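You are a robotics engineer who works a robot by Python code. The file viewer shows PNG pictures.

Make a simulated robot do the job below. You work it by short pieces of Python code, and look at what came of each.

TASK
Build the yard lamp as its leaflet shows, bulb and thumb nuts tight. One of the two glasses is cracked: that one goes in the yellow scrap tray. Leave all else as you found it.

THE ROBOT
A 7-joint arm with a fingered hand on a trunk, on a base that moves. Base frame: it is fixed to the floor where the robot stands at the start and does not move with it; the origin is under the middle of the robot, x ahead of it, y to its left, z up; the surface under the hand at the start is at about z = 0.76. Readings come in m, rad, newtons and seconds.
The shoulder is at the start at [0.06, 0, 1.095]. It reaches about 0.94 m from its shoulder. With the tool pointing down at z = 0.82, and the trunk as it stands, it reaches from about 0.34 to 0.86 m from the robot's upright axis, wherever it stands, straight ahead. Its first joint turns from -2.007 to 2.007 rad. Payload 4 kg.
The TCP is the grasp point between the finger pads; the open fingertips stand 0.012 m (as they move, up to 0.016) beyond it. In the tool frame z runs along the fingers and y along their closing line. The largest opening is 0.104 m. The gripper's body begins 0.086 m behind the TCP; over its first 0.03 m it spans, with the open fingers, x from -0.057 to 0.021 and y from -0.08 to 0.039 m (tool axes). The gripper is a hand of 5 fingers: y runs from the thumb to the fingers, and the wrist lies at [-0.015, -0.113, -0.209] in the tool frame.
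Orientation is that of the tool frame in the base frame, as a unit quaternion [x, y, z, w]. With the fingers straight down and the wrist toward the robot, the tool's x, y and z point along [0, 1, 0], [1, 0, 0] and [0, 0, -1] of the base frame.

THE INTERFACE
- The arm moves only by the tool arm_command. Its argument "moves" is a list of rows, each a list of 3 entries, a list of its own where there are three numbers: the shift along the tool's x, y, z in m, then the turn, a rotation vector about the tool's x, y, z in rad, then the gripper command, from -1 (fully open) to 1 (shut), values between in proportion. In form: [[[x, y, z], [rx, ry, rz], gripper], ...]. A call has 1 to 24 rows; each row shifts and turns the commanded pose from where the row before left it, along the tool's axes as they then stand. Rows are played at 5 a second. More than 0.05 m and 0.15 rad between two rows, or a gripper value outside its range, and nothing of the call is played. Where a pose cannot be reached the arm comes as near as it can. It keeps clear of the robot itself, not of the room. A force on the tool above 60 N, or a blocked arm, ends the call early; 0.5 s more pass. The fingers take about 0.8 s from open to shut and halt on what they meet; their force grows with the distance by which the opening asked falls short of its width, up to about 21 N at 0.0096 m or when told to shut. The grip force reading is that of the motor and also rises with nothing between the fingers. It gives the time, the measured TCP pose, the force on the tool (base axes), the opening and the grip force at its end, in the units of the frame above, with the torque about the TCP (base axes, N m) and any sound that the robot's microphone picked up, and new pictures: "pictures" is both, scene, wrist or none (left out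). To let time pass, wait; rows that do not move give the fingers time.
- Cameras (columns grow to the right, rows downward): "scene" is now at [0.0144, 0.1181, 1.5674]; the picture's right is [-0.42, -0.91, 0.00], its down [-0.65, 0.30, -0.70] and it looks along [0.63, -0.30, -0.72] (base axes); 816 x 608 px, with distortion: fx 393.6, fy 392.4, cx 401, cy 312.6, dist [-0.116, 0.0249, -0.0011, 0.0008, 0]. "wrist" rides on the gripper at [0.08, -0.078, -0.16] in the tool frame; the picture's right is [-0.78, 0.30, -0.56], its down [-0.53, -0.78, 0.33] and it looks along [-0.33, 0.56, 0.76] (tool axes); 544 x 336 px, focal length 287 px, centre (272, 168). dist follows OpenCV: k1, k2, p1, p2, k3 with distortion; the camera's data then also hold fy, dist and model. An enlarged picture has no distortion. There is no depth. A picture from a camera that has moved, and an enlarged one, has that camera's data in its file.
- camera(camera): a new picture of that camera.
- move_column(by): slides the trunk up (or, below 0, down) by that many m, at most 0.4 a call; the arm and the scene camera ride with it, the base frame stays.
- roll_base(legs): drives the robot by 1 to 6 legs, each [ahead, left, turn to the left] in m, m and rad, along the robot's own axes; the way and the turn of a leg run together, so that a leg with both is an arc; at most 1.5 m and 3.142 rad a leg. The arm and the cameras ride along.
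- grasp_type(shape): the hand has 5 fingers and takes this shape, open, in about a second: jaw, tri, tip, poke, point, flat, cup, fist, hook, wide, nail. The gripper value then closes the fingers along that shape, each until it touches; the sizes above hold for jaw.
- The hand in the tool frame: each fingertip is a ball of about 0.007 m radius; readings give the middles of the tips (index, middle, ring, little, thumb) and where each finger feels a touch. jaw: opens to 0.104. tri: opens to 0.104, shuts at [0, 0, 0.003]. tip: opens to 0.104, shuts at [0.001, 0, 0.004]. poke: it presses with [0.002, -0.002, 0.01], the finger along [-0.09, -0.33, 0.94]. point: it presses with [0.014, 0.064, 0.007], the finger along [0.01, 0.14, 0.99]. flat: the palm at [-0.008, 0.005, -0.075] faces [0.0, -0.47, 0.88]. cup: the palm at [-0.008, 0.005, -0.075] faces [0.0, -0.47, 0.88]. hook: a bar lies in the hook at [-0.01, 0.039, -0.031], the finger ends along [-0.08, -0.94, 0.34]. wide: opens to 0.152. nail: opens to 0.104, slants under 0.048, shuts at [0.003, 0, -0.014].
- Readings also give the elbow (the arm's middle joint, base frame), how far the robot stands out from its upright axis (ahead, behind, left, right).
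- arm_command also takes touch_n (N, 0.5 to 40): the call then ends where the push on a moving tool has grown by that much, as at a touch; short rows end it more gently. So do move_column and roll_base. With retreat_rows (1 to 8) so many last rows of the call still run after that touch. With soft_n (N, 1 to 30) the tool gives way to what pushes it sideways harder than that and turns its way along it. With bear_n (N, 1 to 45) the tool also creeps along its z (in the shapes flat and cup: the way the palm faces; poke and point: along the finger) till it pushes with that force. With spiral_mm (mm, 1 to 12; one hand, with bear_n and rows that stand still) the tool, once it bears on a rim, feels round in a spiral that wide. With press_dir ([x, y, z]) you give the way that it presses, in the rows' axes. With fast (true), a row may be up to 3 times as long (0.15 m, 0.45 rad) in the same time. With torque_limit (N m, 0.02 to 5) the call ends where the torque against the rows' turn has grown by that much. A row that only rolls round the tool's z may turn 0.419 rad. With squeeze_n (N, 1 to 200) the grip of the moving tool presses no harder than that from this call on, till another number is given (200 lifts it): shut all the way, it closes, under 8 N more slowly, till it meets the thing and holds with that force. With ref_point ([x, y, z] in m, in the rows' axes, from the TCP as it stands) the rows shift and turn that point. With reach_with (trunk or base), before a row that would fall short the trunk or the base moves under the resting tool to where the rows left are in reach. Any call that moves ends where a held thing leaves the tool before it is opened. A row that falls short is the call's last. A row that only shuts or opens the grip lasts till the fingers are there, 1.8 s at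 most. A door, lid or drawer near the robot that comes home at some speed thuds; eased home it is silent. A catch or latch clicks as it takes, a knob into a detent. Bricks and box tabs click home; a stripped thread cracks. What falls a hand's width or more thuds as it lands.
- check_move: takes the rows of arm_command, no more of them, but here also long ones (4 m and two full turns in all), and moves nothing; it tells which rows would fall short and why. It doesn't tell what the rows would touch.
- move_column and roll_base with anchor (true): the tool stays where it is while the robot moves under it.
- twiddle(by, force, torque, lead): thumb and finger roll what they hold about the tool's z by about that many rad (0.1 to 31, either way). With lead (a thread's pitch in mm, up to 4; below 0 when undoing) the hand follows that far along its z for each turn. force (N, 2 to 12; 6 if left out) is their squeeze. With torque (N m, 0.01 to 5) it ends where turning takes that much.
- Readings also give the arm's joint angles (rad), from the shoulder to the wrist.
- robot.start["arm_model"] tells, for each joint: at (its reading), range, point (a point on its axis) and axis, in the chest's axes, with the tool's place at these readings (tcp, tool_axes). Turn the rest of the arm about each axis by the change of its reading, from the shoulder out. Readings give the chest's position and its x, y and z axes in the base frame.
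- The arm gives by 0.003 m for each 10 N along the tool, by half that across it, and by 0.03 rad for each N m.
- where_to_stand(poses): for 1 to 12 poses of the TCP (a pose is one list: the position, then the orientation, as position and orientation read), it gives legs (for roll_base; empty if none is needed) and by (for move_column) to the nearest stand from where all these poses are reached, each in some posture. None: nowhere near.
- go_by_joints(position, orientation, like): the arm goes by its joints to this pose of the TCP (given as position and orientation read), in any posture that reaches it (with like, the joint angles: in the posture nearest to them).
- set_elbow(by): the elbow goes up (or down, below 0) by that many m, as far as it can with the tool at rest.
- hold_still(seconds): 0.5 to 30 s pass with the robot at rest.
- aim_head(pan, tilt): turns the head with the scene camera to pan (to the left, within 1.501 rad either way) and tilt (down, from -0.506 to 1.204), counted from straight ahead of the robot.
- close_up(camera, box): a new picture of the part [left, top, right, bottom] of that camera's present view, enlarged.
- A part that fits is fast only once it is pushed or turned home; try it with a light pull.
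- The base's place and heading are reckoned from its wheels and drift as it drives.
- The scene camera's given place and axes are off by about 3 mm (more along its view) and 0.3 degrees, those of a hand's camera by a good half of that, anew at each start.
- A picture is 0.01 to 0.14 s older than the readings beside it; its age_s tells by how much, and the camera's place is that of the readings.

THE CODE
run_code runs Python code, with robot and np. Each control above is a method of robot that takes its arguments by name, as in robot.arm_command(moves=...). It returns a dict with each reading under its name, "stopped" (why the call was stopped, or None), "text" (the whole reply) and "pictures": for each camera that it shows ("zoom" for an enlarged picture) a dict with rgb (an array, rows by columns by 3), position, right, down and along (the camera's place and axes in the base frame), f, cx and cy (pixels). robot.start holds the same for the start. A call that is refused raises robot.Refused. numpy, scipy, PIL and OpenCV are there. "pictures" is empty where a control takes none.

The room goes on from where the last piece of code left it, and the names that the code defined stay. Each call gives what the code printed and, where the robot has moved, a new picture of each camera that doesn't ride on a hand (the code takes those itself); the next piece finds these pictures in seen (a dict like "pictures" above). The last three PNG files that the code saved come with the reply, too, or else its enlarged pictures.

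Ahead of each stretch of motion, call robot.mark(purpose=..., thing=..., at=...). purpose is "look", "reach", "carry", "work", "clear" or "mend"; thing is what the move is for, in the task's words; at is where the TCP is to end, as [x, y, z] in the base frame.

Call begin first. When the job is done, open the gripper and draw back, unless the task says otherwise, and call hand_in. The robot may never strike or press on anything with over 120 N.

Request:
begin()

```text
The code runs in /workdir/runs/start0.
t: 0.0
position: [0.3676, -0.2978, 0.9325]
orientation: [0.706, 0.708, -0.001, 0.0]
wrist_force: [-0.5, -0.5, -0.1]
moment: [0.02, -0.02, 0.01]
finger_gap: 0.1035
gripper_force: 0.0
shape: jaw
fingertips: [[0.0058, 0.0579, 0.0031], [-0.0113, 0.0591, 0.0044], [-0.0281, 0.0586, 0.0002], [-0.043, 0.057, -0.0187], [0.0, -0.0582, 0.0023]]
joint angles: [0.862, 0.436, -0.178, 2.026, -1.963, -0.667, 1.169]
elbow: [0.1567, -0.1107, 1.41]
trunk travel left (down, up): [-0.675, 0.315]
robot x, y, heading: [0.0002, 0.003, 0.002]
stands out: [0.444, 0.276, 0.276, 0.37]
chest position: [0.0017, -0.0008, 1.0953]
chest axes: [[1.0, 0.0, -0.0008], [0.0, 1.0, 0.0004], [0.0008, -0.0004, 1.0]]
head pan, tilt: [-0.436, 0.798]
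at 0 s; pictures: scene
```

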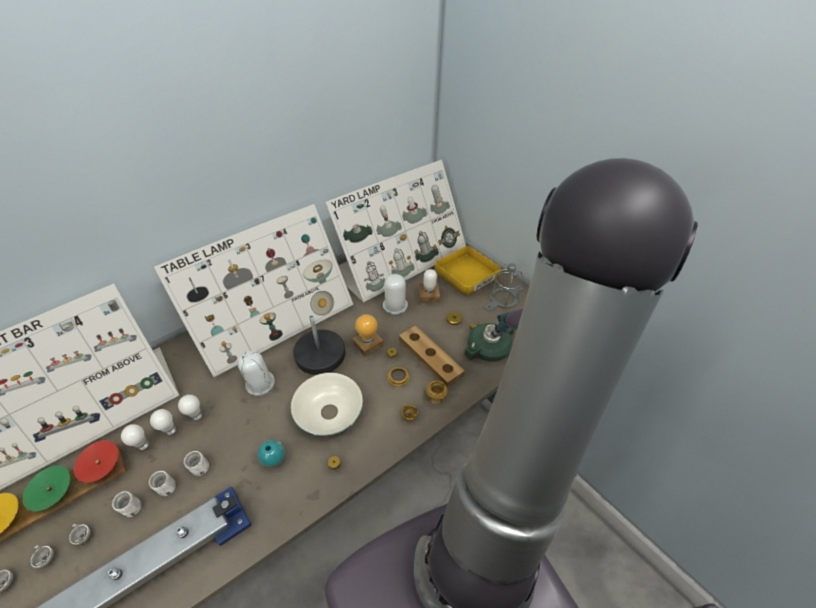

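```python
from PIL import Image
import json
print(robot.start.keys())
print({k:v for k,v in robot.start.items() if k not in ('pictures','text')})
def save(p,name):
    Image.fromarray(p['rgb']).save(name)
r=robot.close_up(camera='scene',box=[320,150,480,310])
print(r['text']); print({k:v for k,v in r['pictures']['zoom'].items() if k!='rgb'}, r['pictures']['zoom']['rgb'].shape)
save(r['pictures']['zoom'],'a.png')
r=robot.close_up(camera='scene',box=[360,230,560,430])
save(r['pictures']['zoom'],'b.png')
r=robot.camera(camera='wrist')
save(r['pictures']['wrist'],'c.png')
```

```text
dict_keys(['stopped', 'text', 't', 'position', 'orientation', 'wrist_force', 'moment', 'finger_gap', 'gripper_force', 'shape', 'fingertips', 'joint angles', 'elbow', 'trunk travel left (down, up)', 'robot x, y, heading', 'stands out', 'chest position', 'chest axes', 'head pan, tilt', 'pictures', 'arm_model'])
{'stopped': None, 't': 0.0, 'position': [0.3676, -0.2978, 0.9325], 'orientation': [0.706, 0.708, -0.001, 0.0], 'wrist_force': [-0.5, -0.5, -0.1], 'moment': [0.02, -0.02, 0.01], 'finger_gap': 0.1035, 'gripper_force': 0.0, 'shape': 'jaw', 'fingertips': [[0.0058, 0.0579, 0.0031], [-0.0113, 0.0591, 0.0044], [-0.0281, 0.0586, 0.0002], [-0.043, 0.057, -0.0187], [0.0, -0.0582, 0.0023]], 'joint angles': [0.862, 0.436, -0.178, 2.026, -1.963, -0.667, 1.169], 'elbow': [0.1567, -0.1107, 1.41], 'trunk travel left (down, up)': [-0.675, 0.315], 'robot x, y, heading': [0.0002, 0.003, 0.002], 'stands out': [0.444, 0.276, 0.276, 0.37], 'chest position': [0.0017, -0.0008, 1.0953], 'chest axes': [[1.0, 0.0, -0.0008], [0.0, 1.0, 0.0004], [0.0008, -0.0004, 1.0]], 'head pan, tilt': [-0.436, 0.798], 'arm_model': {'at': [0.86272, 0.43598, -0.17802, 2.02615, -1.96419, -0.66759, 1.16955], 'range': [[-1.95477, 1.95477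], [-0.31416, 2.70526], [-2.56563, 2.56563], [0.03491, 2.6529], [-2.86234, 2.86234], [-2.00713, 2.00713], [-3.00197, 3.00197]], 'point': [[0.0592, 0.0004, -0.0998], [0.0591, 0.0004, 0.0002], [0.0879, -0.0332, 0.0954], [0.155, -0.1117, 0.3175], [0.1864, -0.1757, 0.2311], [0.2531, -0.3117, 0.0475], [0.2952, -0.3118, -0.0084]], 'axis': [[0.0008, -0.0004, -1.0], [0.7596, 0.6504, 0.0003], [0.274, -0.3205, 0.9068], [0.852, 0.5182, -0.0743], [0.2801, -0.5712, -0.7715], [-0.7351, 0.3893, -0.5551], [0.6022, -0.0013, -0.7983]], 'slides': [False, False, False, False, False, False, False], 'tcp': [0.3666, -0.297, -0.1617], 'tool_axes': [[-0.0004, 1.0, -0.0019], [1.0, 0.0004, 0.0005], [0.0005, -0.0019, -1.0]]}}
3.68 times; it has an f, cx and cy of its own
{'position': array([0.0144, 0.1181, 1.5674]), 'right': array([-0.4226, -0.9063,  0.    ]), 'down': array([-0.6487,  0.3025, -0.6984]), 'along': array([ 0.6329, -0.2951, -0.7158]), 'f': 1449.2, 'cx': 412.1, 'cy': 615.0, 'age_s': 0.041} (606, 816, 3)
at 0 s; pictures: a.png, b.png, c.png
```

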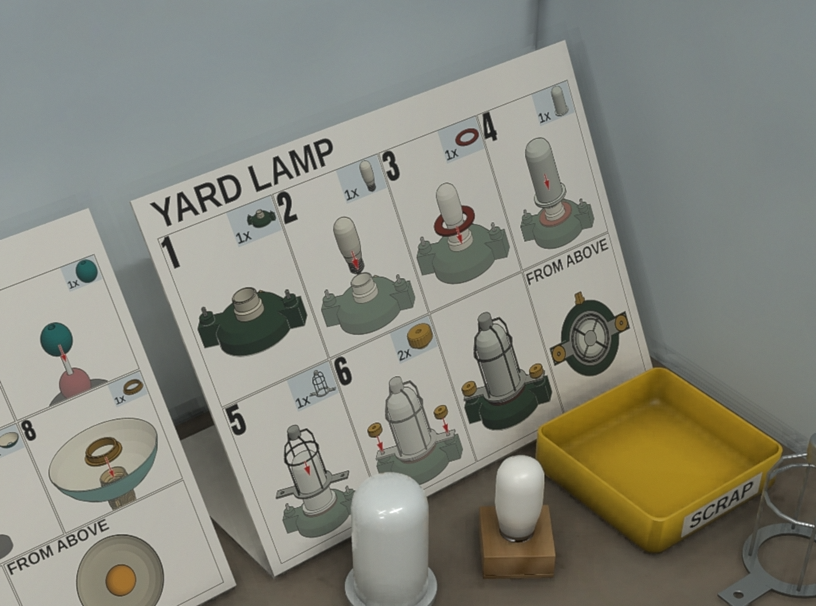

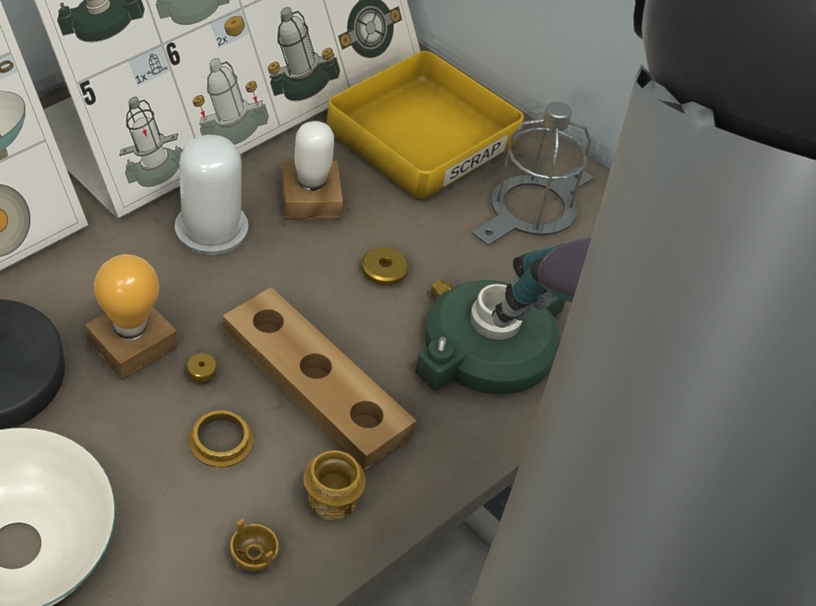

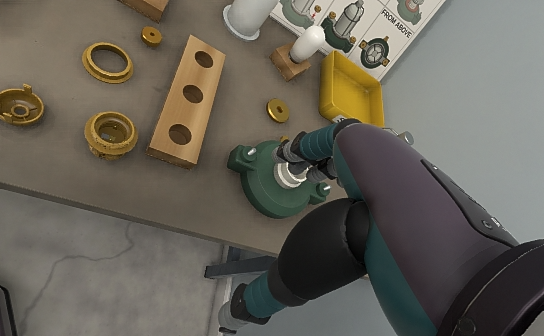

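```python
def zoom(box,name,cam='scene'):
    r=robot.close_up(camera=cam,box=box)
    p=r['pictures']['zoom']; save(p,name); return p
zoom([330,175,420,250],'a.png')
zoom([385,160,475,235],'b.png')
zoom([350,220,470,305],'c.png')
```

```text
at 0 s; pictures: a.png, b.png, c.png
```

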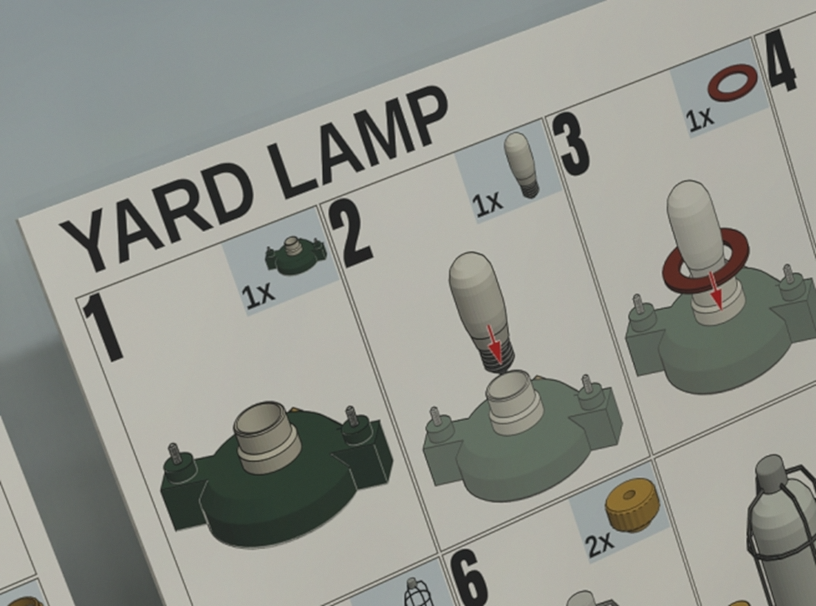

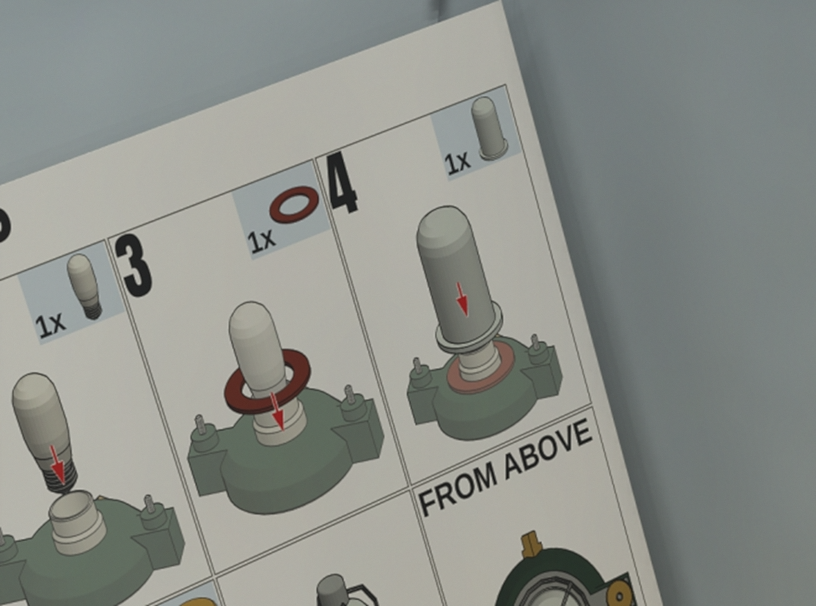

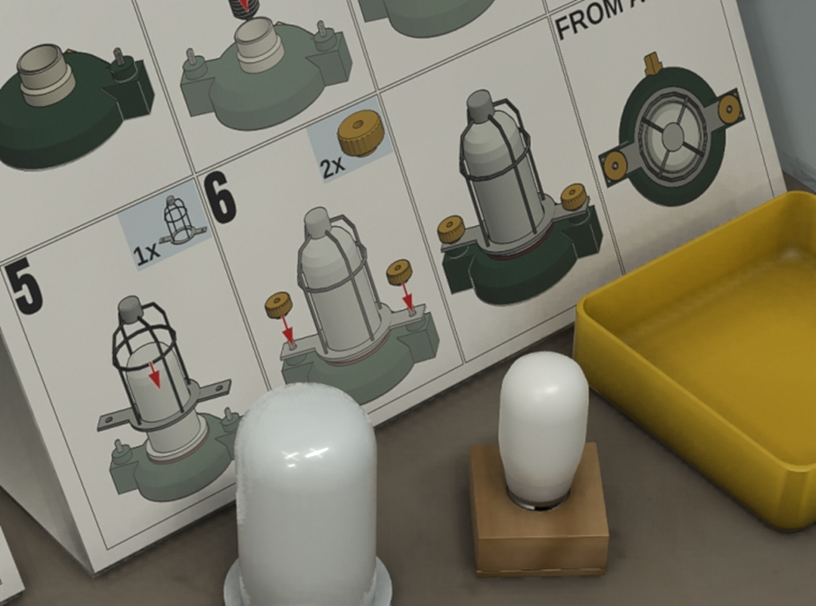

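```python
zoom([220,300,400,490],'a.png')
zoom([0,360,270,608],'b.png')
zoom([150,195,370,385],'c.png')
```

```text
at 0 s; pictures: a.png, b.png, c.png
```

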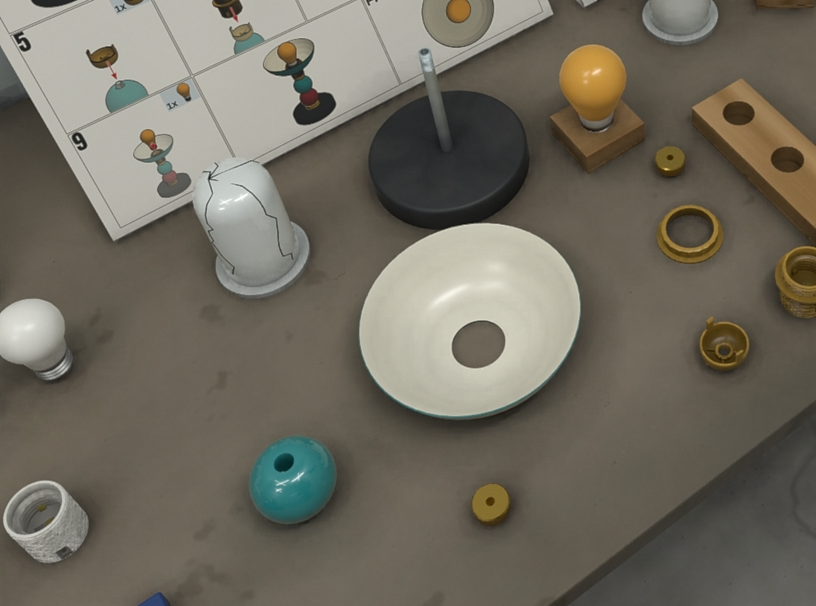

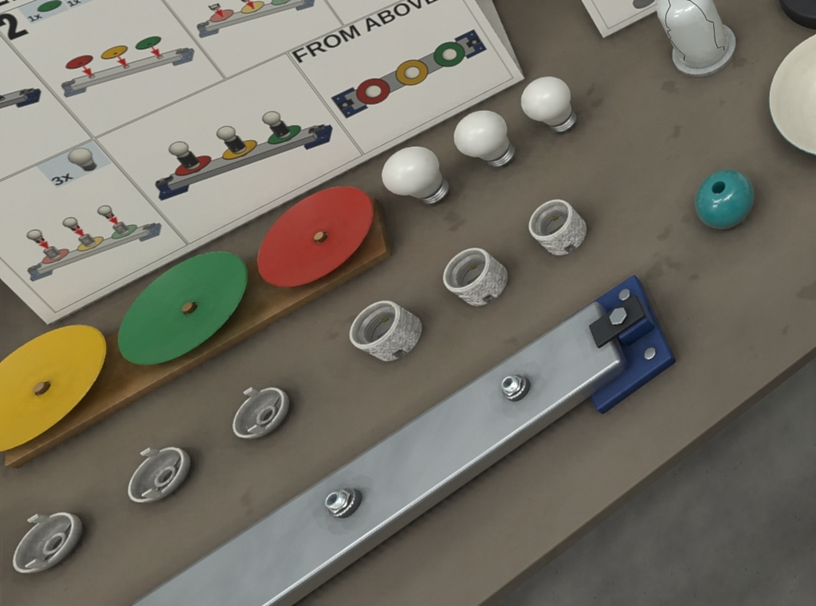

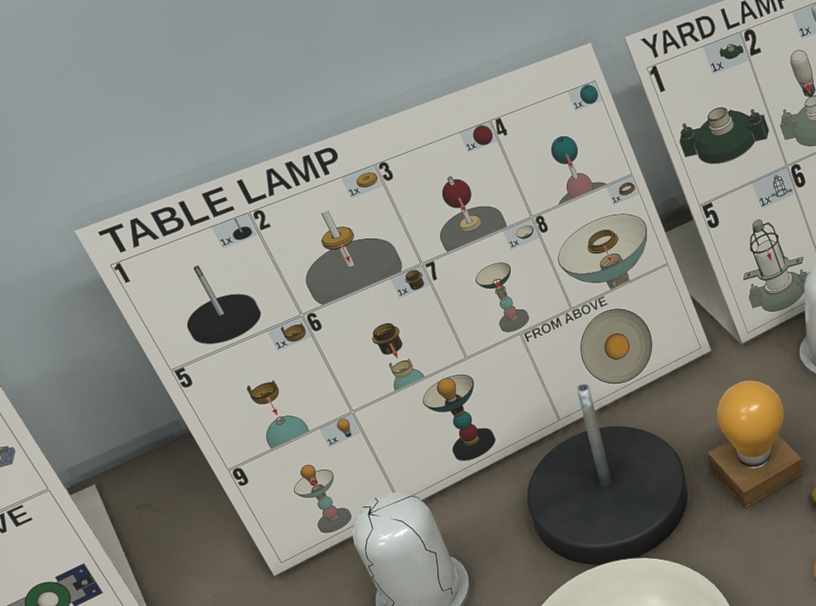

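```python
import cv2
from scipy.spatial.transform import Rotation as R
def ray(p,u,v):
    if 'dist' in p and p.get('dist') is not None:
        K=np.array([[p['f'],0,p['cx']],[0,p.get('fy',p['f']),p['cy']],[0,0,1.]])
        x,y=cv2.undistortPointsIter(np.array([[[u,v]]],float),K,np.array(p['dist'],float),None,None,(3,100,1e-9))[0,0]
    else:
        x=(u-p['cx'])/p['f']; y=(v-p['cy'])/p['f']
    d=np.array(p['along'])+x*np.array(p['right'])+y*np.array(p['down'])
    return np.array(p['position'],float), d/np.linalg.norm(d)
def onz(p,u,v,z):
    o,d=ray(p,u,v); return o+d*(z-o[2])/d[2]
def proj(p,X):
    X=np.atleast_2d(np.array(X,float))-np.array(p['position'])
    c=np.stack([X@np.array(p['right']),X@np.array(p['down']),X@np.array(p['along'])],1)
    if p.get('dist') is not None:
        K=np.array([[p['f'],0,p['cx']],[0,p.get('fy',p['f']),p['cy']],[0,0,1.]])
        return cv2.projectPoints(c,np.zeros(3),np.zeros(3),K,np.array(p['dist'],float))[0][:,0]
    return np.stack([p['cx']+p['f']*c[:,0]/c[:,2],p['cy']+p['f']*c[:,1]/c[:,2]],1)
def tri(*obs):
    A=np.zeros((3,3));b=np.zeros(3);rs=[]
    for p,u,v in obs:
        o,d=ray(p,u,v);M=np.eye(3)-np.outer(d,d);A+=M;b+=M@o;rs.append((o,d))
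    X=np.linalg.solve(A,b)
    return X,[float(np.linalg.norm(np.cross(X-o,d))) for o,d in rs]
np.set_printoptions(precision=4,suppress=True)
S0=robot.camera(camera='scene')['pictures']['scene']
W0=robot.camera(camera='wrist')['pictures']['wrist']
print({k:v for k,v in S0.items() if k!='rgb'})
print({k:v for k,v in W0.items() if k!='rgb'})
for n,(u,v,z) in dict(crack=(259,384,.76),good=(395,306,.76),bulbblock=(429,293,.78),tray=(468,272,.76),cage=(504,297,.76),base=(490,342,.78),nut1=(392,352,.77),nut2=(334,462,.77),washer=(454,318,.765),edge1=(200,603,.76),edge2=(495,392,.76),corner=(527,285,.76)).items():
    print(n,onz(S0,u,v,z))
z1=zoom([440,240,540,380],'a.png')
z2=zoom([200,100,400,240],'b.png','wrist')
z3=zoom([60,0,260,140],'c.png','wrist')
```

```text
{'position': array([0.0144, 0.1181, 1.5674]), 'right': array([-0.4226, -0.9063,  0.    ]), 'down': array([-0.6487,  0.3025, -0.6984]), 'along': array([ 0.6329, -0.2951, -0.7158]), 'f': 393.6, 'cx': 401.0, 'cy': 312.6, 'fy': 392.4, 'dist': array([-0.116 ,  0.0249, -0.0011,  0.0008,  0.    ]), 'model': 'radial', 'age_s': 0.041}
{'position': array([ 0.2896, -0.2159,  1.0934]), 'right': array([ 0.2975, -0.7751,  0.5574]), 'down': array([-0.7764, -0.5363, -0.3312]), 'along': array([ 0.5556, -0.3342, -0.7613]), 'f': 287.2, 'cx': 272.0, 'cy': 168.0, 'age_s': 0.031}
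crack [0.6522 0.2087 0.76  ]
good [ 0.7601 -0.2103  0.76  ]
bulbblock [ 0.749  -0.3152  0.78  ]
tray [ 0.8027 -0.4861  0.76  ]
cage [ 0.6569 -0.5229  0.76  ]
base [ 0.5142 -0.3721  0.78  ]
nut1 [ 0.6001 -0.1293  0.77  ]
nut2 [0.3809 0.1023 0.77  ]
washer [ 0.6415 -0.3389  0.765 ]
edge1 [0.2285 0.4087 0.76  ]
edge2 [ 0.3886 -0.3069  0.76  ]
corner [ 0.6715 -0.6213  0.76  ]
at 0 s; pictures: a.png, b.png, c.png
```

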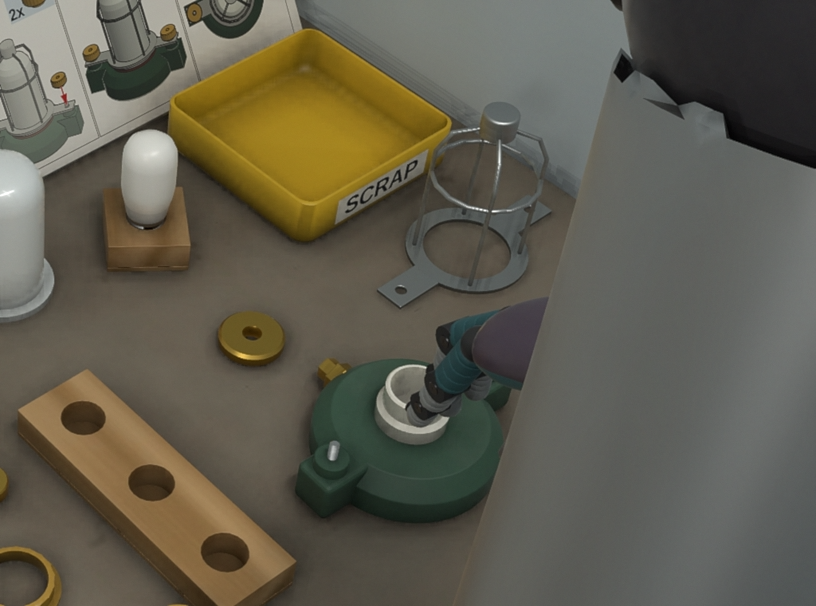

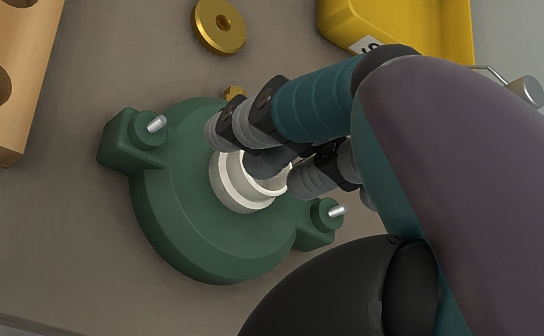

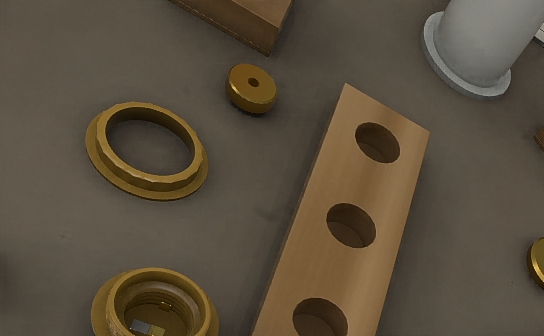

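```python
zc=zoom([215,340,300,404],'a.png')
zg=zoom([355,262,440,326],'b.png')
zw=zoom([200,0,340,90],'c.png','wrist')
for z in (zc,zg,zw): print({k:v for k,v in z.items() if k!='rgb'},z['rgb'].shape)
```

```text
{'position': array([0.0144, 0.1181, 1.5674]), 'right': array([-0.4226, -0.9063,  0.    ]), 'down': array([-0.6487,  0.3025, -0.6984]), 'along': array([ 0.6329, -0.2951, -0.7158]), 'f': 3545.2, 'cx': 1734.2, 'cy': -250.2, 'age_s': 0.041} (606, 816, 3)
{'position': array([0.0144, 0.1181, 1.5674]), 'right': array([-0.4226, -0.9063,  0.    ]), 'down': array([-0.6487,  0.3025, -0.6984]), 'along': array([ 0.6329, -0.2951, -0.7158]), 'f': 3704.8, 'cx': 441.1, 'cy': 478.8, 'age_s': 0.041} (606, 816, 3)
{'position': array([ 0.2896, -0.2159,  1.0934]), 'right': array([ 0.2975, -0.7751,  0.5574]), 'down': array([-0.7764, -0.5363, -0.3312]), 'along': array([ 0.5556, -0.3342, -0.7613]), 'f': 1072.3, 'cx': 279.5, 'cy': 627.2, 'age_s': 0.031} (336, 544, 3)
at 0 s; pictures: a.png, b.png, c.png
```

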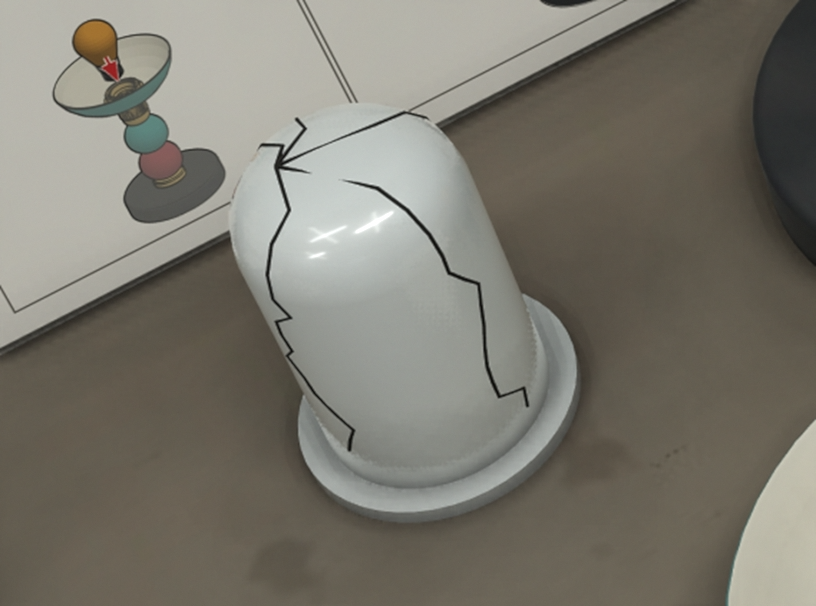

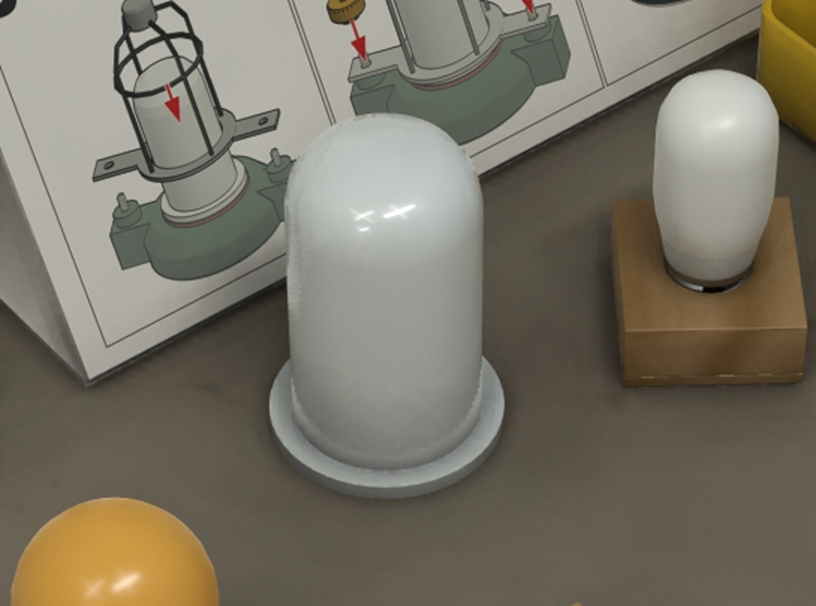

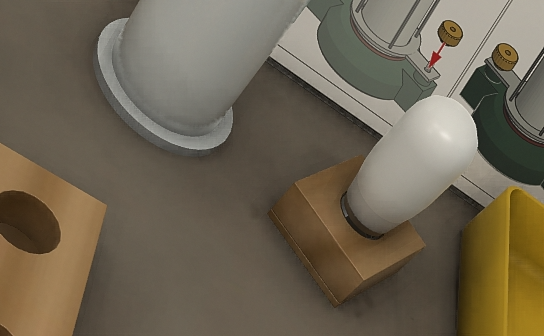

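```python
from scipy.optimize import least_squares
print('washer',tri((z1,252,333),(z2,224,22)))
print('stud',tri((z1,335,444),(z2,163,120)))
print('rack',tri((z1,87,370),(z3,429,131)))
print('block bottom L',tri((zg,624,386),(zw,270,216)))
print('block bottom R',tri((zg,802,382),(zw,337,306)))
print('block top R',tri((zg,807,328),(zw,360,281)))
print('block top far R',tri((zg,789,198),(zw,426,244)))
def circfit(p,pts,z):
    P=np.array([onz(p,u,v,z) for u,v in pts])[:,:2]
    f=lambda a: np.linalg.norm(P-a[:2],axis=1)-a[2]
    s=least_squares(f,[*P.mean(0),0.02]); return s.x,np.abs(s.fun).max()
def circ(c,r,n=72):
    t=np.linspace(0,2*np.pi,n+1); return np.array(c)+r*np.stack([np.cos(t),np.sin(t),0*t],1)
def overlay(p,curves,name,scale=1,col=(255,0,0)):
    im=np.ascontiguousarray(p['rgb']).copy()
    if scale!=1: im=cv2.resize(im,None,fx=scale,fy=scale,interpolation=cv2.INTER_CUBIC)
    for c in curves:
        q=(proj(p,c)+0.5)*scale-0.5
        if len(q)==1: cv2.circle(im,tuple(int(round(a)) for a in q[0]),2,(0,255,0),-1)
        else: cv2.polylines(im,[np.round(q*16).astype(np.int32)],False,col,1,cv2.LINE_AA,4)
    Image.fromarray(im).save(name)
print('crack flange',circfit(zc,[(299,425),(312,467),(350,498),(410,512),(470,499),(530,463),(570,410),(577,365),(560,320),(530,296)],0.765))
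print('good flange',circfit(zg,[(270,400),(283,440),(330,476),(388,487),(445,475),(490,442),(504,403),(490,365),(283,367)],0.765))
print('good flange w',circfit(zw,[(98,45),(103,78),(130,118),(170,143),(205,150),(228,138),(232,115),(110,22)],0.765))
```

```text
washer (array([ 0.636 , -0.335 ,  0.7716]), [0.002811748536678457, 0.0028117485366786115])
stud (array([ 0.5006, -0.3072,  0.819 ]), [0.0027472769868331754, 0.0027472769868332175])
rack (array([ 0.6397, -0.2158,  0.7867]), [0.0028825734621983987, 0.0028825734621983757])
block bottom L (array([ 0.7394, -0.2818,  0.7583]), [0.0028705490287980148, 0.002870549028797968])
block bottom R (array([ 0.7151, -0.3312,  0.7614]), [0.0027075204910380233, 0.0027075204910380134])
block top R (array([ 0.7166, -0.3313,  0.7816]), [0.004163626394176091, 0.004163626394176085])
block top far R (array([ 0.7714, -0.3551,  0.7834]), [0.003240798185374628, 0.0032407981853743964])
crack flange (array([0.6514, 0.2045, 0.0361]), np.float64(0.0005139052345281489))
good flange (array([ 0.7608, -0.2115,  0.0361]), np.float64(0.0004245274456767048))
good flange w (array([ 0.7516, -0.2065,  0.0361]), np.float64(0.0009082666649992063))
at 0 s; pictures: none, as the robot has not moved
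```

```python
def glass_model(c,z0,r=0.030,h=0.105,rd=0.026):
    cs=[circ([*c,z0],0.036),circ([*c,z0+0.005],0.036),circ([*c,z0+0.005],r)]
    for a in np.linspace(0,np.pi/2,5):
        cs.append(circ([*c,z0+h-rd+rd*np.sin(a)],max(1e-4,r-rd+rd*np.cos(a))))
    return cs
overlay(zc,glass_model([0.6514,0.2045],0.76,0.029,0.105,0.026),'a.png')
overlay(zg,glass_model([0.7608,-0.2115],0.76,0.029,0.105,0.026),'b.png')
R0=R.from_matrix(np.array([[0,1,0],[1,0,0],[0,0,-1.]]).T)
def Rd(yaw_deg): return R.from_euler('z',yaw_deg,degrees=True)*R0
def yaw_of(Rm):
    y=Rm.as_matrix()[:,1]; return np.degrees(np.arctan2(y[1],y[0]))
last=robot.start
def pose(): return np.array(last['position'],float),R.from_quat(last['orientation'])
def rows_from(poses,grips,start=None):
    p,Rm=start if start is not None else pose()
    rows=[]
    for (q,Q),g in zip(poses,grips):
        rows.append([[float(a) for a in Rm.inv().apply(np.array(q)-p)],[float(a) for a in (Rm.inv()*Q).as_rotvec()],float(g)])
        p,Rm=np.array(q,float),Q
    return rows
print(robot.check_move(moves=rows_from([([0.65,0.205,0.90],Rd(10)),([0.65,0.205,0.825],Rd(10))],[-1,-1]))['text'])
ps=[[0.80,-0.486,0.83],[0.749,-0.315,0.83],[0.76,-0.21,0.83],[0.657,-0.523,0.86],[0.514,-0.372,0.82],[0.514,-0.372,0.98],[0.381,0.102,0.765],[0.6,-0.129,0.765]]
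print(robot.where_to_stand(poses=[p+list(Rd(0).as_quat()) for p in ps])['text'])
print('post top', [onz(S0,312,317,z) for z in (0.86,0.88,0.9)], onz(S0,319,349,0.78))
```

```text
every row is in reach
fingertips at the last pose, as now bent (base frame): [[0.707, 0.221, 0.823], [0.711, 0.204, 0.822], [0.714, 0.187, 0.826], [0.715, 0.172, 0.845], [0.593, 0.195, 0.824]]
legs: [[0.15, -0.225, 0.0]]
by: 0.0
post top [array([0.7199, 0.0346, 0.86  ]), array([0.6999, 0.037 , 0.88  ]), array([0.68  , 0.0394, 0.9   ])] [0.6807 0.0407 0.78  ]
at 0 s; pictures: scene, a.png, b.png
```

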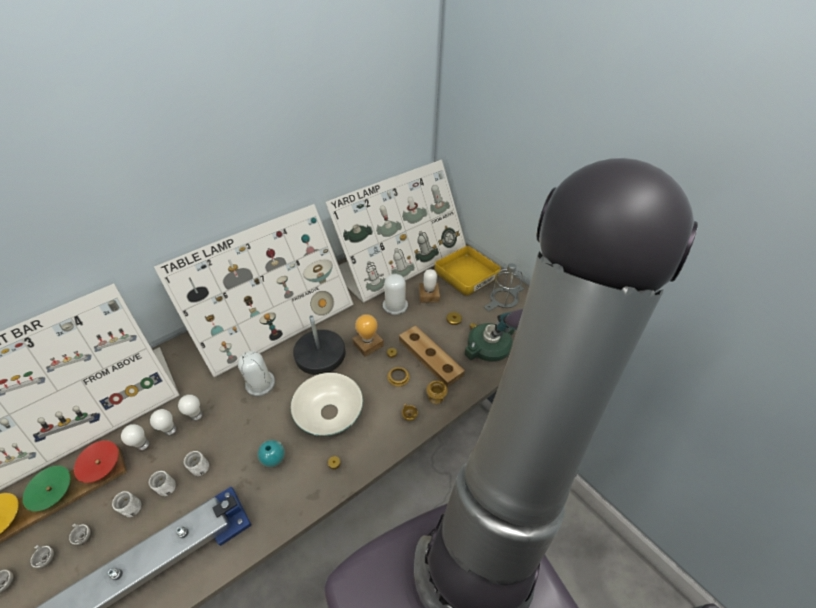

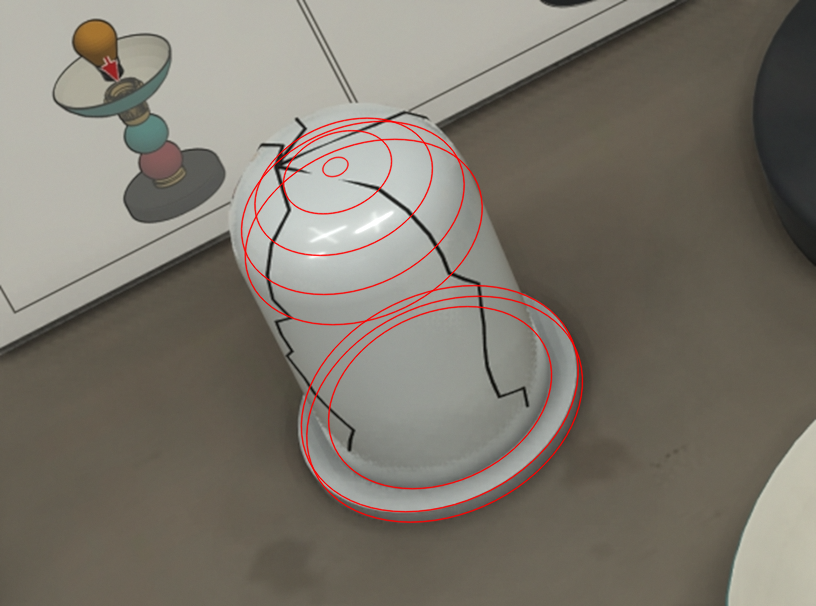

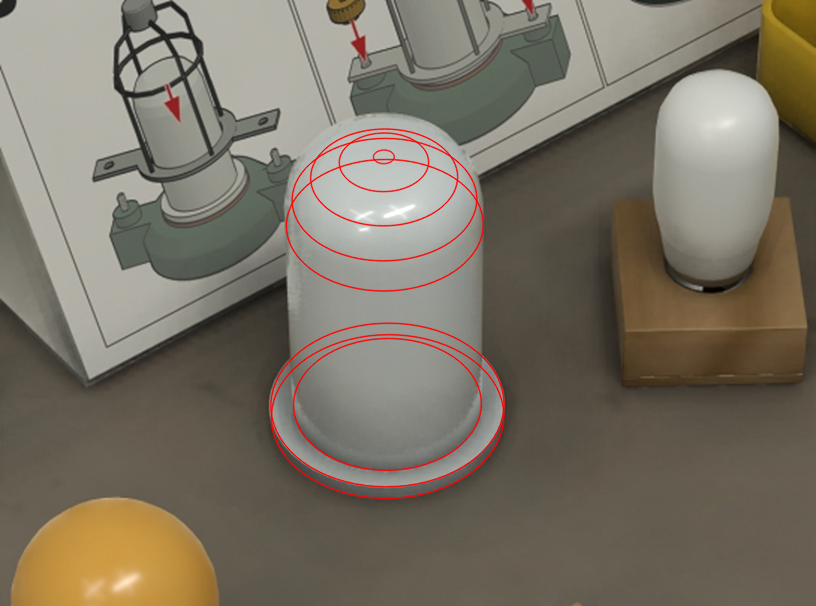

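```python
from scipy.spatial.transform import Slerp
from scipy.ndimage import gaussian_filter1d
G=[-1.0]; LOG=[]
def brief(r):
    print('t',r['t'],'pos',r['position'],'yaw %.1f'%yaw_of(R.from_quat(r['orientation'])),'F',r['wrist_force'],'M',r['moment'],'gap',r['finger_gap'],'gf',r['gripper_force'],'stop',r['stopped'])
def upd(r,full=False):
    global last
    last=r; LOG.append(r)
    if full: print(r['text'])
    else: brief(r)
    return r
def plan(wps,speed=0.18,wspeed=0.6,rnd=0.02,start=None,g0=None,nmin=2):
    # wps: list of (pos, rot or None, grip or None); rounded corners, eased ends
    p,Rm=start if start is not None else pose()
    P=[p];Q=[Rm];Gs=[G[0] if g0 is None else g0]
    for w in wps:
        P.append(np.array(w[0],float));Q.append(w[1] if len(w)>1 and w[1] is not None else Q[-1]);Gs.append(w[2] if len(w)>2 and w[2] is not None else Gs[-1])
    P=np.array(P)
    T=[0]
    for i in range(1,len(P)):
        T.append(T[-1]+max(np.linalg.norm(P[i]-P[i-1])/speed,(Q[i-1].inv()*Q[i]).magnitude()/wspeed,1e-3))
    T=np.array(T); tt=np.linspace(0,T[-1],600); dt=tt[1]
    X=np.stack([np.interp(tt,T,P[:,k]) for k in range(3)],1)
    rv=np.array([(q*Q[0].inv()).as_rotvec() for q in Q])
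    for i in range(1,len(rv)):   # unwrap
        a=np.linalg.norm(rv[i])
        if a>1e-6:
            alt=rv[i]*(a-2*np.pi)/a
            if np.linalg.norm(alt-rv[i-1])<np.linalg.norm(rv[i]-rv[i-1]): rv[i]=alt
    V=np.stack([np.interp(tt,T,rv[:,k]) for k in range(3)],1)
    Y=np.hstack([X,V])
    if len(P)>2 and rnd>0:
        s=min(rnd/speed/dt,120); n=int(4*s)+1
        Z=np.vstack([2*Y[0]-Y[n:0:-1],Y,2*Y[-1]-Y[-2:-n-2:-1]])
        Y=gaussian_filter1d(Z,s,axis=0)[n:-n]
    ramp=min(0.5,T[-1]); tot=T[-1]+ramp
    n=max(nmin,int(np.ceil(tot/0.2)))
    u=np.linspace(0,tot,2000); v=np.clip(np.minimum(u,tot-u)/ramp,0,1); s=np.cumsum(v); s=s/s[-1]*T[-1]
    ss=np.interp(np.arange(1,n+1)/n*tot,u,s)
    poses=[];gr=[]
    for a in ss:
        y=np.array([np.interp(a,tt,Y[:,k]) for k in range(6)])
        poses.append((y[:3],R.from_rotvec(y[3:])*Q[0])); gr.append(float(np.clip(np.interp(a,T,Gs),-1,1)))
    poses[-1]=(P[-1],Q[-1]); gr[-1]=Gs[-1]
    return poses,gr
def go(wps,speed=0.18,wspeed=0.6,rnd=0.02,check=False,full=False,start=None,nmin=2,**kw):
    poses,gr=plan(wps,speed,wspeed,rnd,start=start,nmin=nmin)
    rows=rows_from(poses,gr,start)
    if check:
        print(len(rows),'rows')
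        if len(rows)>24:
            idx=np.unique(np.round(np.linspace(0,len(rows)-1,24)).astype(int)); rows=rows_from([poses[i] for i in idx],[gr[i] for i in idx],start)
        print(robot.check_move(moves=rows)['text']); return
    pics=kw.pop('pictures','none')
    while rows:
        ch,rows=rows[:24],rows[24:]
        r=robot.arm_command(moves=ch,pictures=('none' if rows else pics),**kw); G[0]=ch[-1][2]
        upd(r,full)
        if r['stopped']: break
    return r
robot.mark(purpose='reach',thing='cracked glass',at=[0.647,0.207,0.832])
upd(robot.grasp_type(shape='tri'),True)
r=go([([0.60,0.15,0.955],Rd(8)),([0.647,0.207,0.905],Rd(10))],speed=0.2,rnd=0.04,full=True,pictures='wrist')
W1=r['pictures']['wrist']
overlay(W1,glass_model([0.647,0.207],0.76,0.029,0.112,0.026),'a.png',2)
```

```text
t: 0.9
position: [0.3674, -0.2978, 0.933]
orientation: [0.706, 0.708, -0.001, 0.0]
wrist_force: [0.5, -1.0, -0.1]
moment: [0.0, -0.03, 0.0]
finger_gap: 0.102
gripper_force: 0.1
shape: tri
fingertips: [[0.0088, 0.0581, 0.0031], [-0.0088, 0.0585, 0.0036], [-0.0249, -0.0083, -0.0496], [-0.0376, -0.0082, -0.0558], [0.0, -0.0582, 0.0023]]
joint angles: [0.862, 0.435, -0.18, 2.026, -1.967, -0.668, 1.173]
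elbow: [0.1567, -0.1107, 1.41]
trunk travel left (down, up): [-0.675, 0.315]
robot x, y, heading: [0.0002, 0.003, 0.002]
stands out: [0.444, 0.276, 0.276, 0.37]
chest position: [0.0016, -0.0008, 1.0953]
chest axes: [[1.0, 0.0, -0.0008], [0.0, 1.0, 0.0004], [0.0008, -0.0004, 1.0]]
head pan, tilt: [-0.436, 0.798]
t: 5.7
position: [0.6497, 0.2068, 0.9037]
orientation: [0.645, 0.765, 0.0, 0.0]
wrist_force: [-0.2, -1.0, 0.1]
moment: [0.01, -0.01, 0.0]
finger_gap: 0.102
gripper_force: 0.0
shape: tri
fingertips: [[0.0088, 0.0581, 0.0031], [-0.0088, 0.0585, 0.0036], [-0.0252, -0.0077, -0.0553], [-0.0361, -0.0089, -0.0617], [0.0005, -0.0604, 0.0022]]
joint angles: [-0.723, 0.855, -0.567, 1.518, -2.232, -0.307, 2.634]
elbow: [0.2598, 0.1743, 1.3236]
joints allow a turn about the tool's z of: [0.175, -2.269]
trunk travel left (down, up): [-0.675, 0.315]
robot x, y, heading: [0.0002, 0.003, 0.002]
stands out: [0.727, 0.276, 0.276, 0.276]
chest position: [0.0033, 0.0014, 1.0956]
chest axes: [[1.0, 0.0, -0.0017], [0.0, 1.0, -0.0015], [0.0017, 0.0015, 1.0]]
head pan, tilt: [-0.436, 0.798]
at 6 s; pictures: scene, a.png
```

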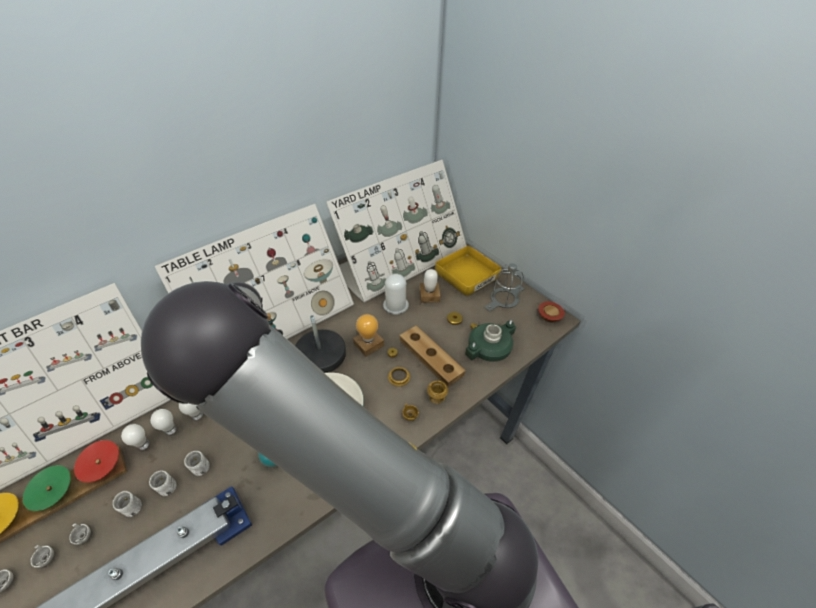

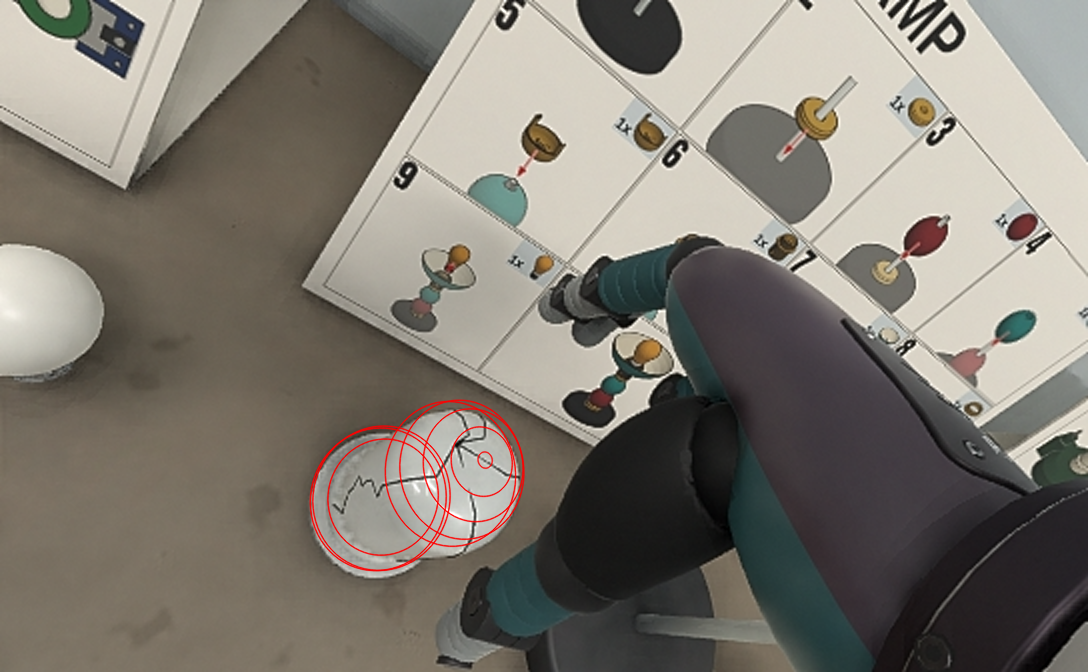

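```python
S1=seen['scene']
A_base=zoom([450,305,535,369],'a.png')
A_cage=zoom([480,255,580,330],'b.png')
zz=zoom([140,190,290,300],'c.png','wrist')
A_tray=zoom([415,235,515,310],'d1.png')
A_nut1=zoom([365,330,425,375],'d2.png')
A_nut2=zoom([305,440,365,485],'d3.png')
zoom([450,305,535,369],'a.png');zoom([480,255,580,330],'b.png');zz=zoom([140,190,290,300],'c.png','wrist')
```

```text
at 6 s; pictures: a.png, b.png, c.png
```

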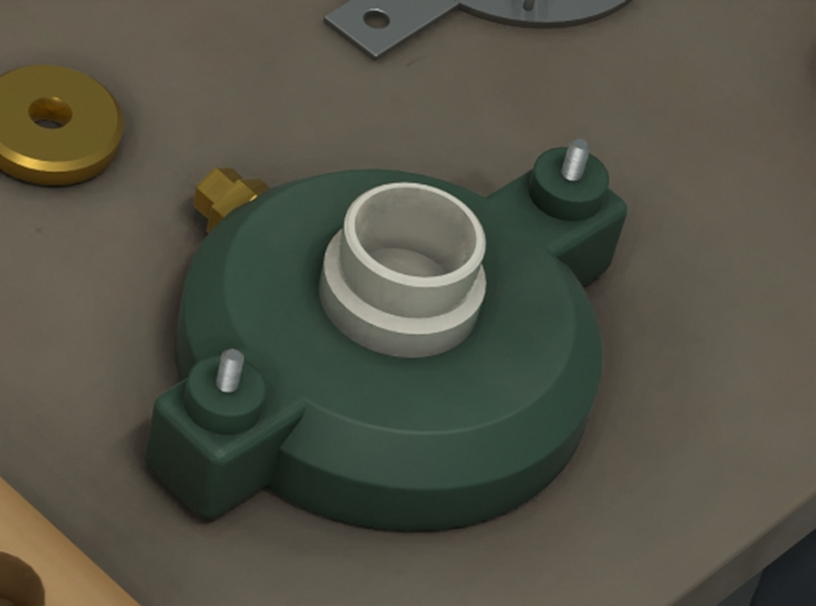

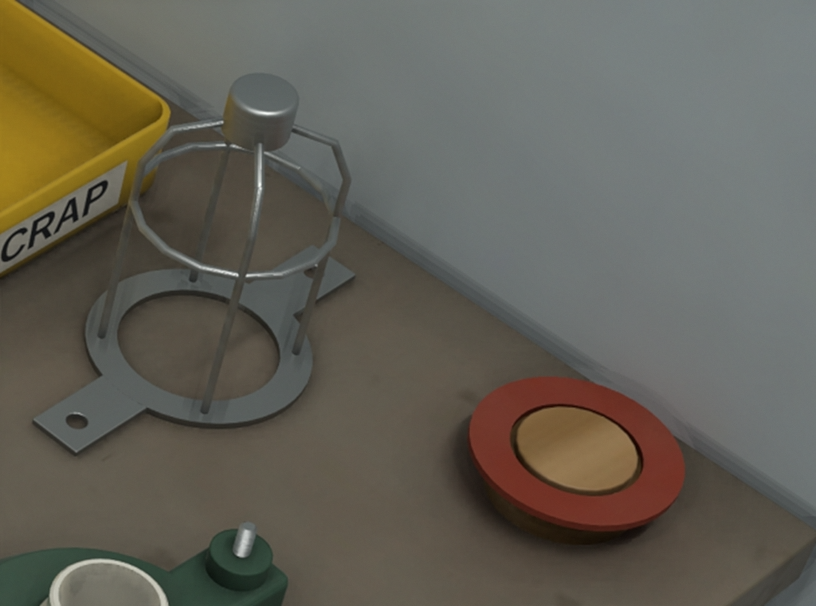

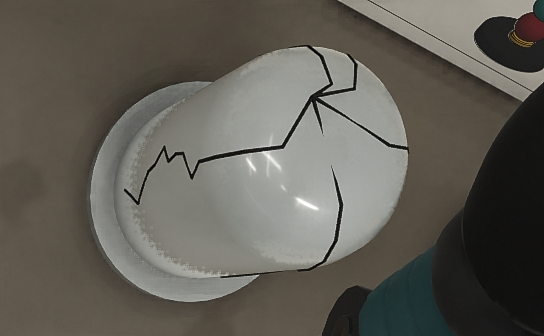

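```python
print('crack wrist',circfit(zz,[(205,82),(170,86),(130,108),(102,145),(91,195),(100,240),(130,282),(175,301),(215,299),(255,277)],0.765))
print('star',tri((zc,278,165),(zz,313,97)))
print('socket rim',[circfit(A_base,[(344,228),(352,203),(380,187),(415,183),(455,195),(480,220),(485,246),(470,273),(430,287),(385,279),(355,257)],z) for z in (0.82,0.825)])
print('stud tops',onz(A_base,232,355,0.817),onz(A_base,579,144,0.817))
print('base bottom',circfit(A_base,[(275,492),(330,520),(420,531),(490,520),(550,482),(582,430)],0.76))
print('cage ring outer',circfit(A_cage,[(86,325),(95,300),(150,272),(180,268),(165,416),(220,424),(280,410),(312,368),(302,325),(92,355)],0.762))
print('cage ring inner',circfit(A_cage,[(118,335),(135,305),(180,291),(230,299),(270,330),(280,358),(265,387),(215,399),(165,387),(130,362)],0.762))
print('cage holes',onz(A_cage,77,420,0.762),onz(A_cage,313,271,0.762))
print('knob',[circfit(A_cage,[(230,92),(242,77),(265,73),(290,82),(299,98),(290,113),(265,116),(240,108)],z) for z in (0.89,0.90,0.91)])
print('gasket outer',[circfit(A_cage,[(470,430),(485,397),(530,378),(590,382),(650,410),(684,460),(670,500),(610,526),(540,515),(490,477)],z) for z in (0.77,0.775,0.78)])
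print('gasket inner',circfit(A_cage,[(512,435),(525,412),(565,402),(610,415),(640,445),(641,472),(600,495),(550,487),(520,462)],0.775))
print('table corner',onz(A_cage,815,530,0.76),onz(A_cage,655,604,0.76),onz(A_cage,400,243,0.76))
Image.fromarray(A_tray['rgb']).save('a.png');Image.fromarray(A_nut1['rgb']).save('b.png');Image.fromarray(A_nut2['rgb']).save('c.png')
```

```text
crack wrist (array([0.6433, 0.2051, 0.0355]), np.float64(0.0002964721334657028))
star (array([0.6461, 0.2176, 0.8745]), [0.0028699273142459686, 0.0028699273142458646])
socket rim [(array([ 0.5193, -0.3771,  0.0193]), np.float64(0.0005722304099772778)), (array([ 0.5159, -0.3738,  0.0191]), np.float64(0.0005684002195176056))]
stud tops [ 0.5057 -0.3102  0.817 ] [ 0.5302 -0.4405  0.817 ]
base bottom (array([ 0.5198, -0.3784,  0.057 ]), np.float64(0.0006243457382417647))
cage ring outer (array([ 0.6535, -0.5216,  0.0427]), np.float64(0.0007508985103934288))
cage ring inner (array([ 0.6536, -0.522 ,  0.03  ]), np.float64(0.0009165157648683316))
cage holes [ 0.6388 -0.4566  0.762 ] [ 0.6691 -0.5865  0.762 ]
knob [(array([ 0.6469, -0.5149,  0.012 ]), np.float64(0.0005073135104211868)), (array([ 0.6375, -0.5055,  0.0118]), np.float64(0.0004998199565366956)), (array([ 0.6282, -0.4961,  0.0117]), np.float64(0.0004923264026081599))]
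gasket outer [(array([ 0.5434, -0.607 ,  0.038 ]), np.float64(0.001350066718919303)), (array([ 0.5401, -0.6024,  0.0378]), np.float64(0.0013415970403354294)), (array([ 0.5368, -0.5978,  0.0375]), np.float64(0.0013331273623977402))]
gasket inner (array([ 0.5405, -0.6031,  0.0235]), np.float64(0.0009515550730019896))
table corner [ 0.4818 -0.6668  0.76  ] [ 0.4782 -0.5903  0.76  ] [ 0.6697 -0.6295  0.76  ]
at 6 s; pictures: a.png, b.png, c.png
```

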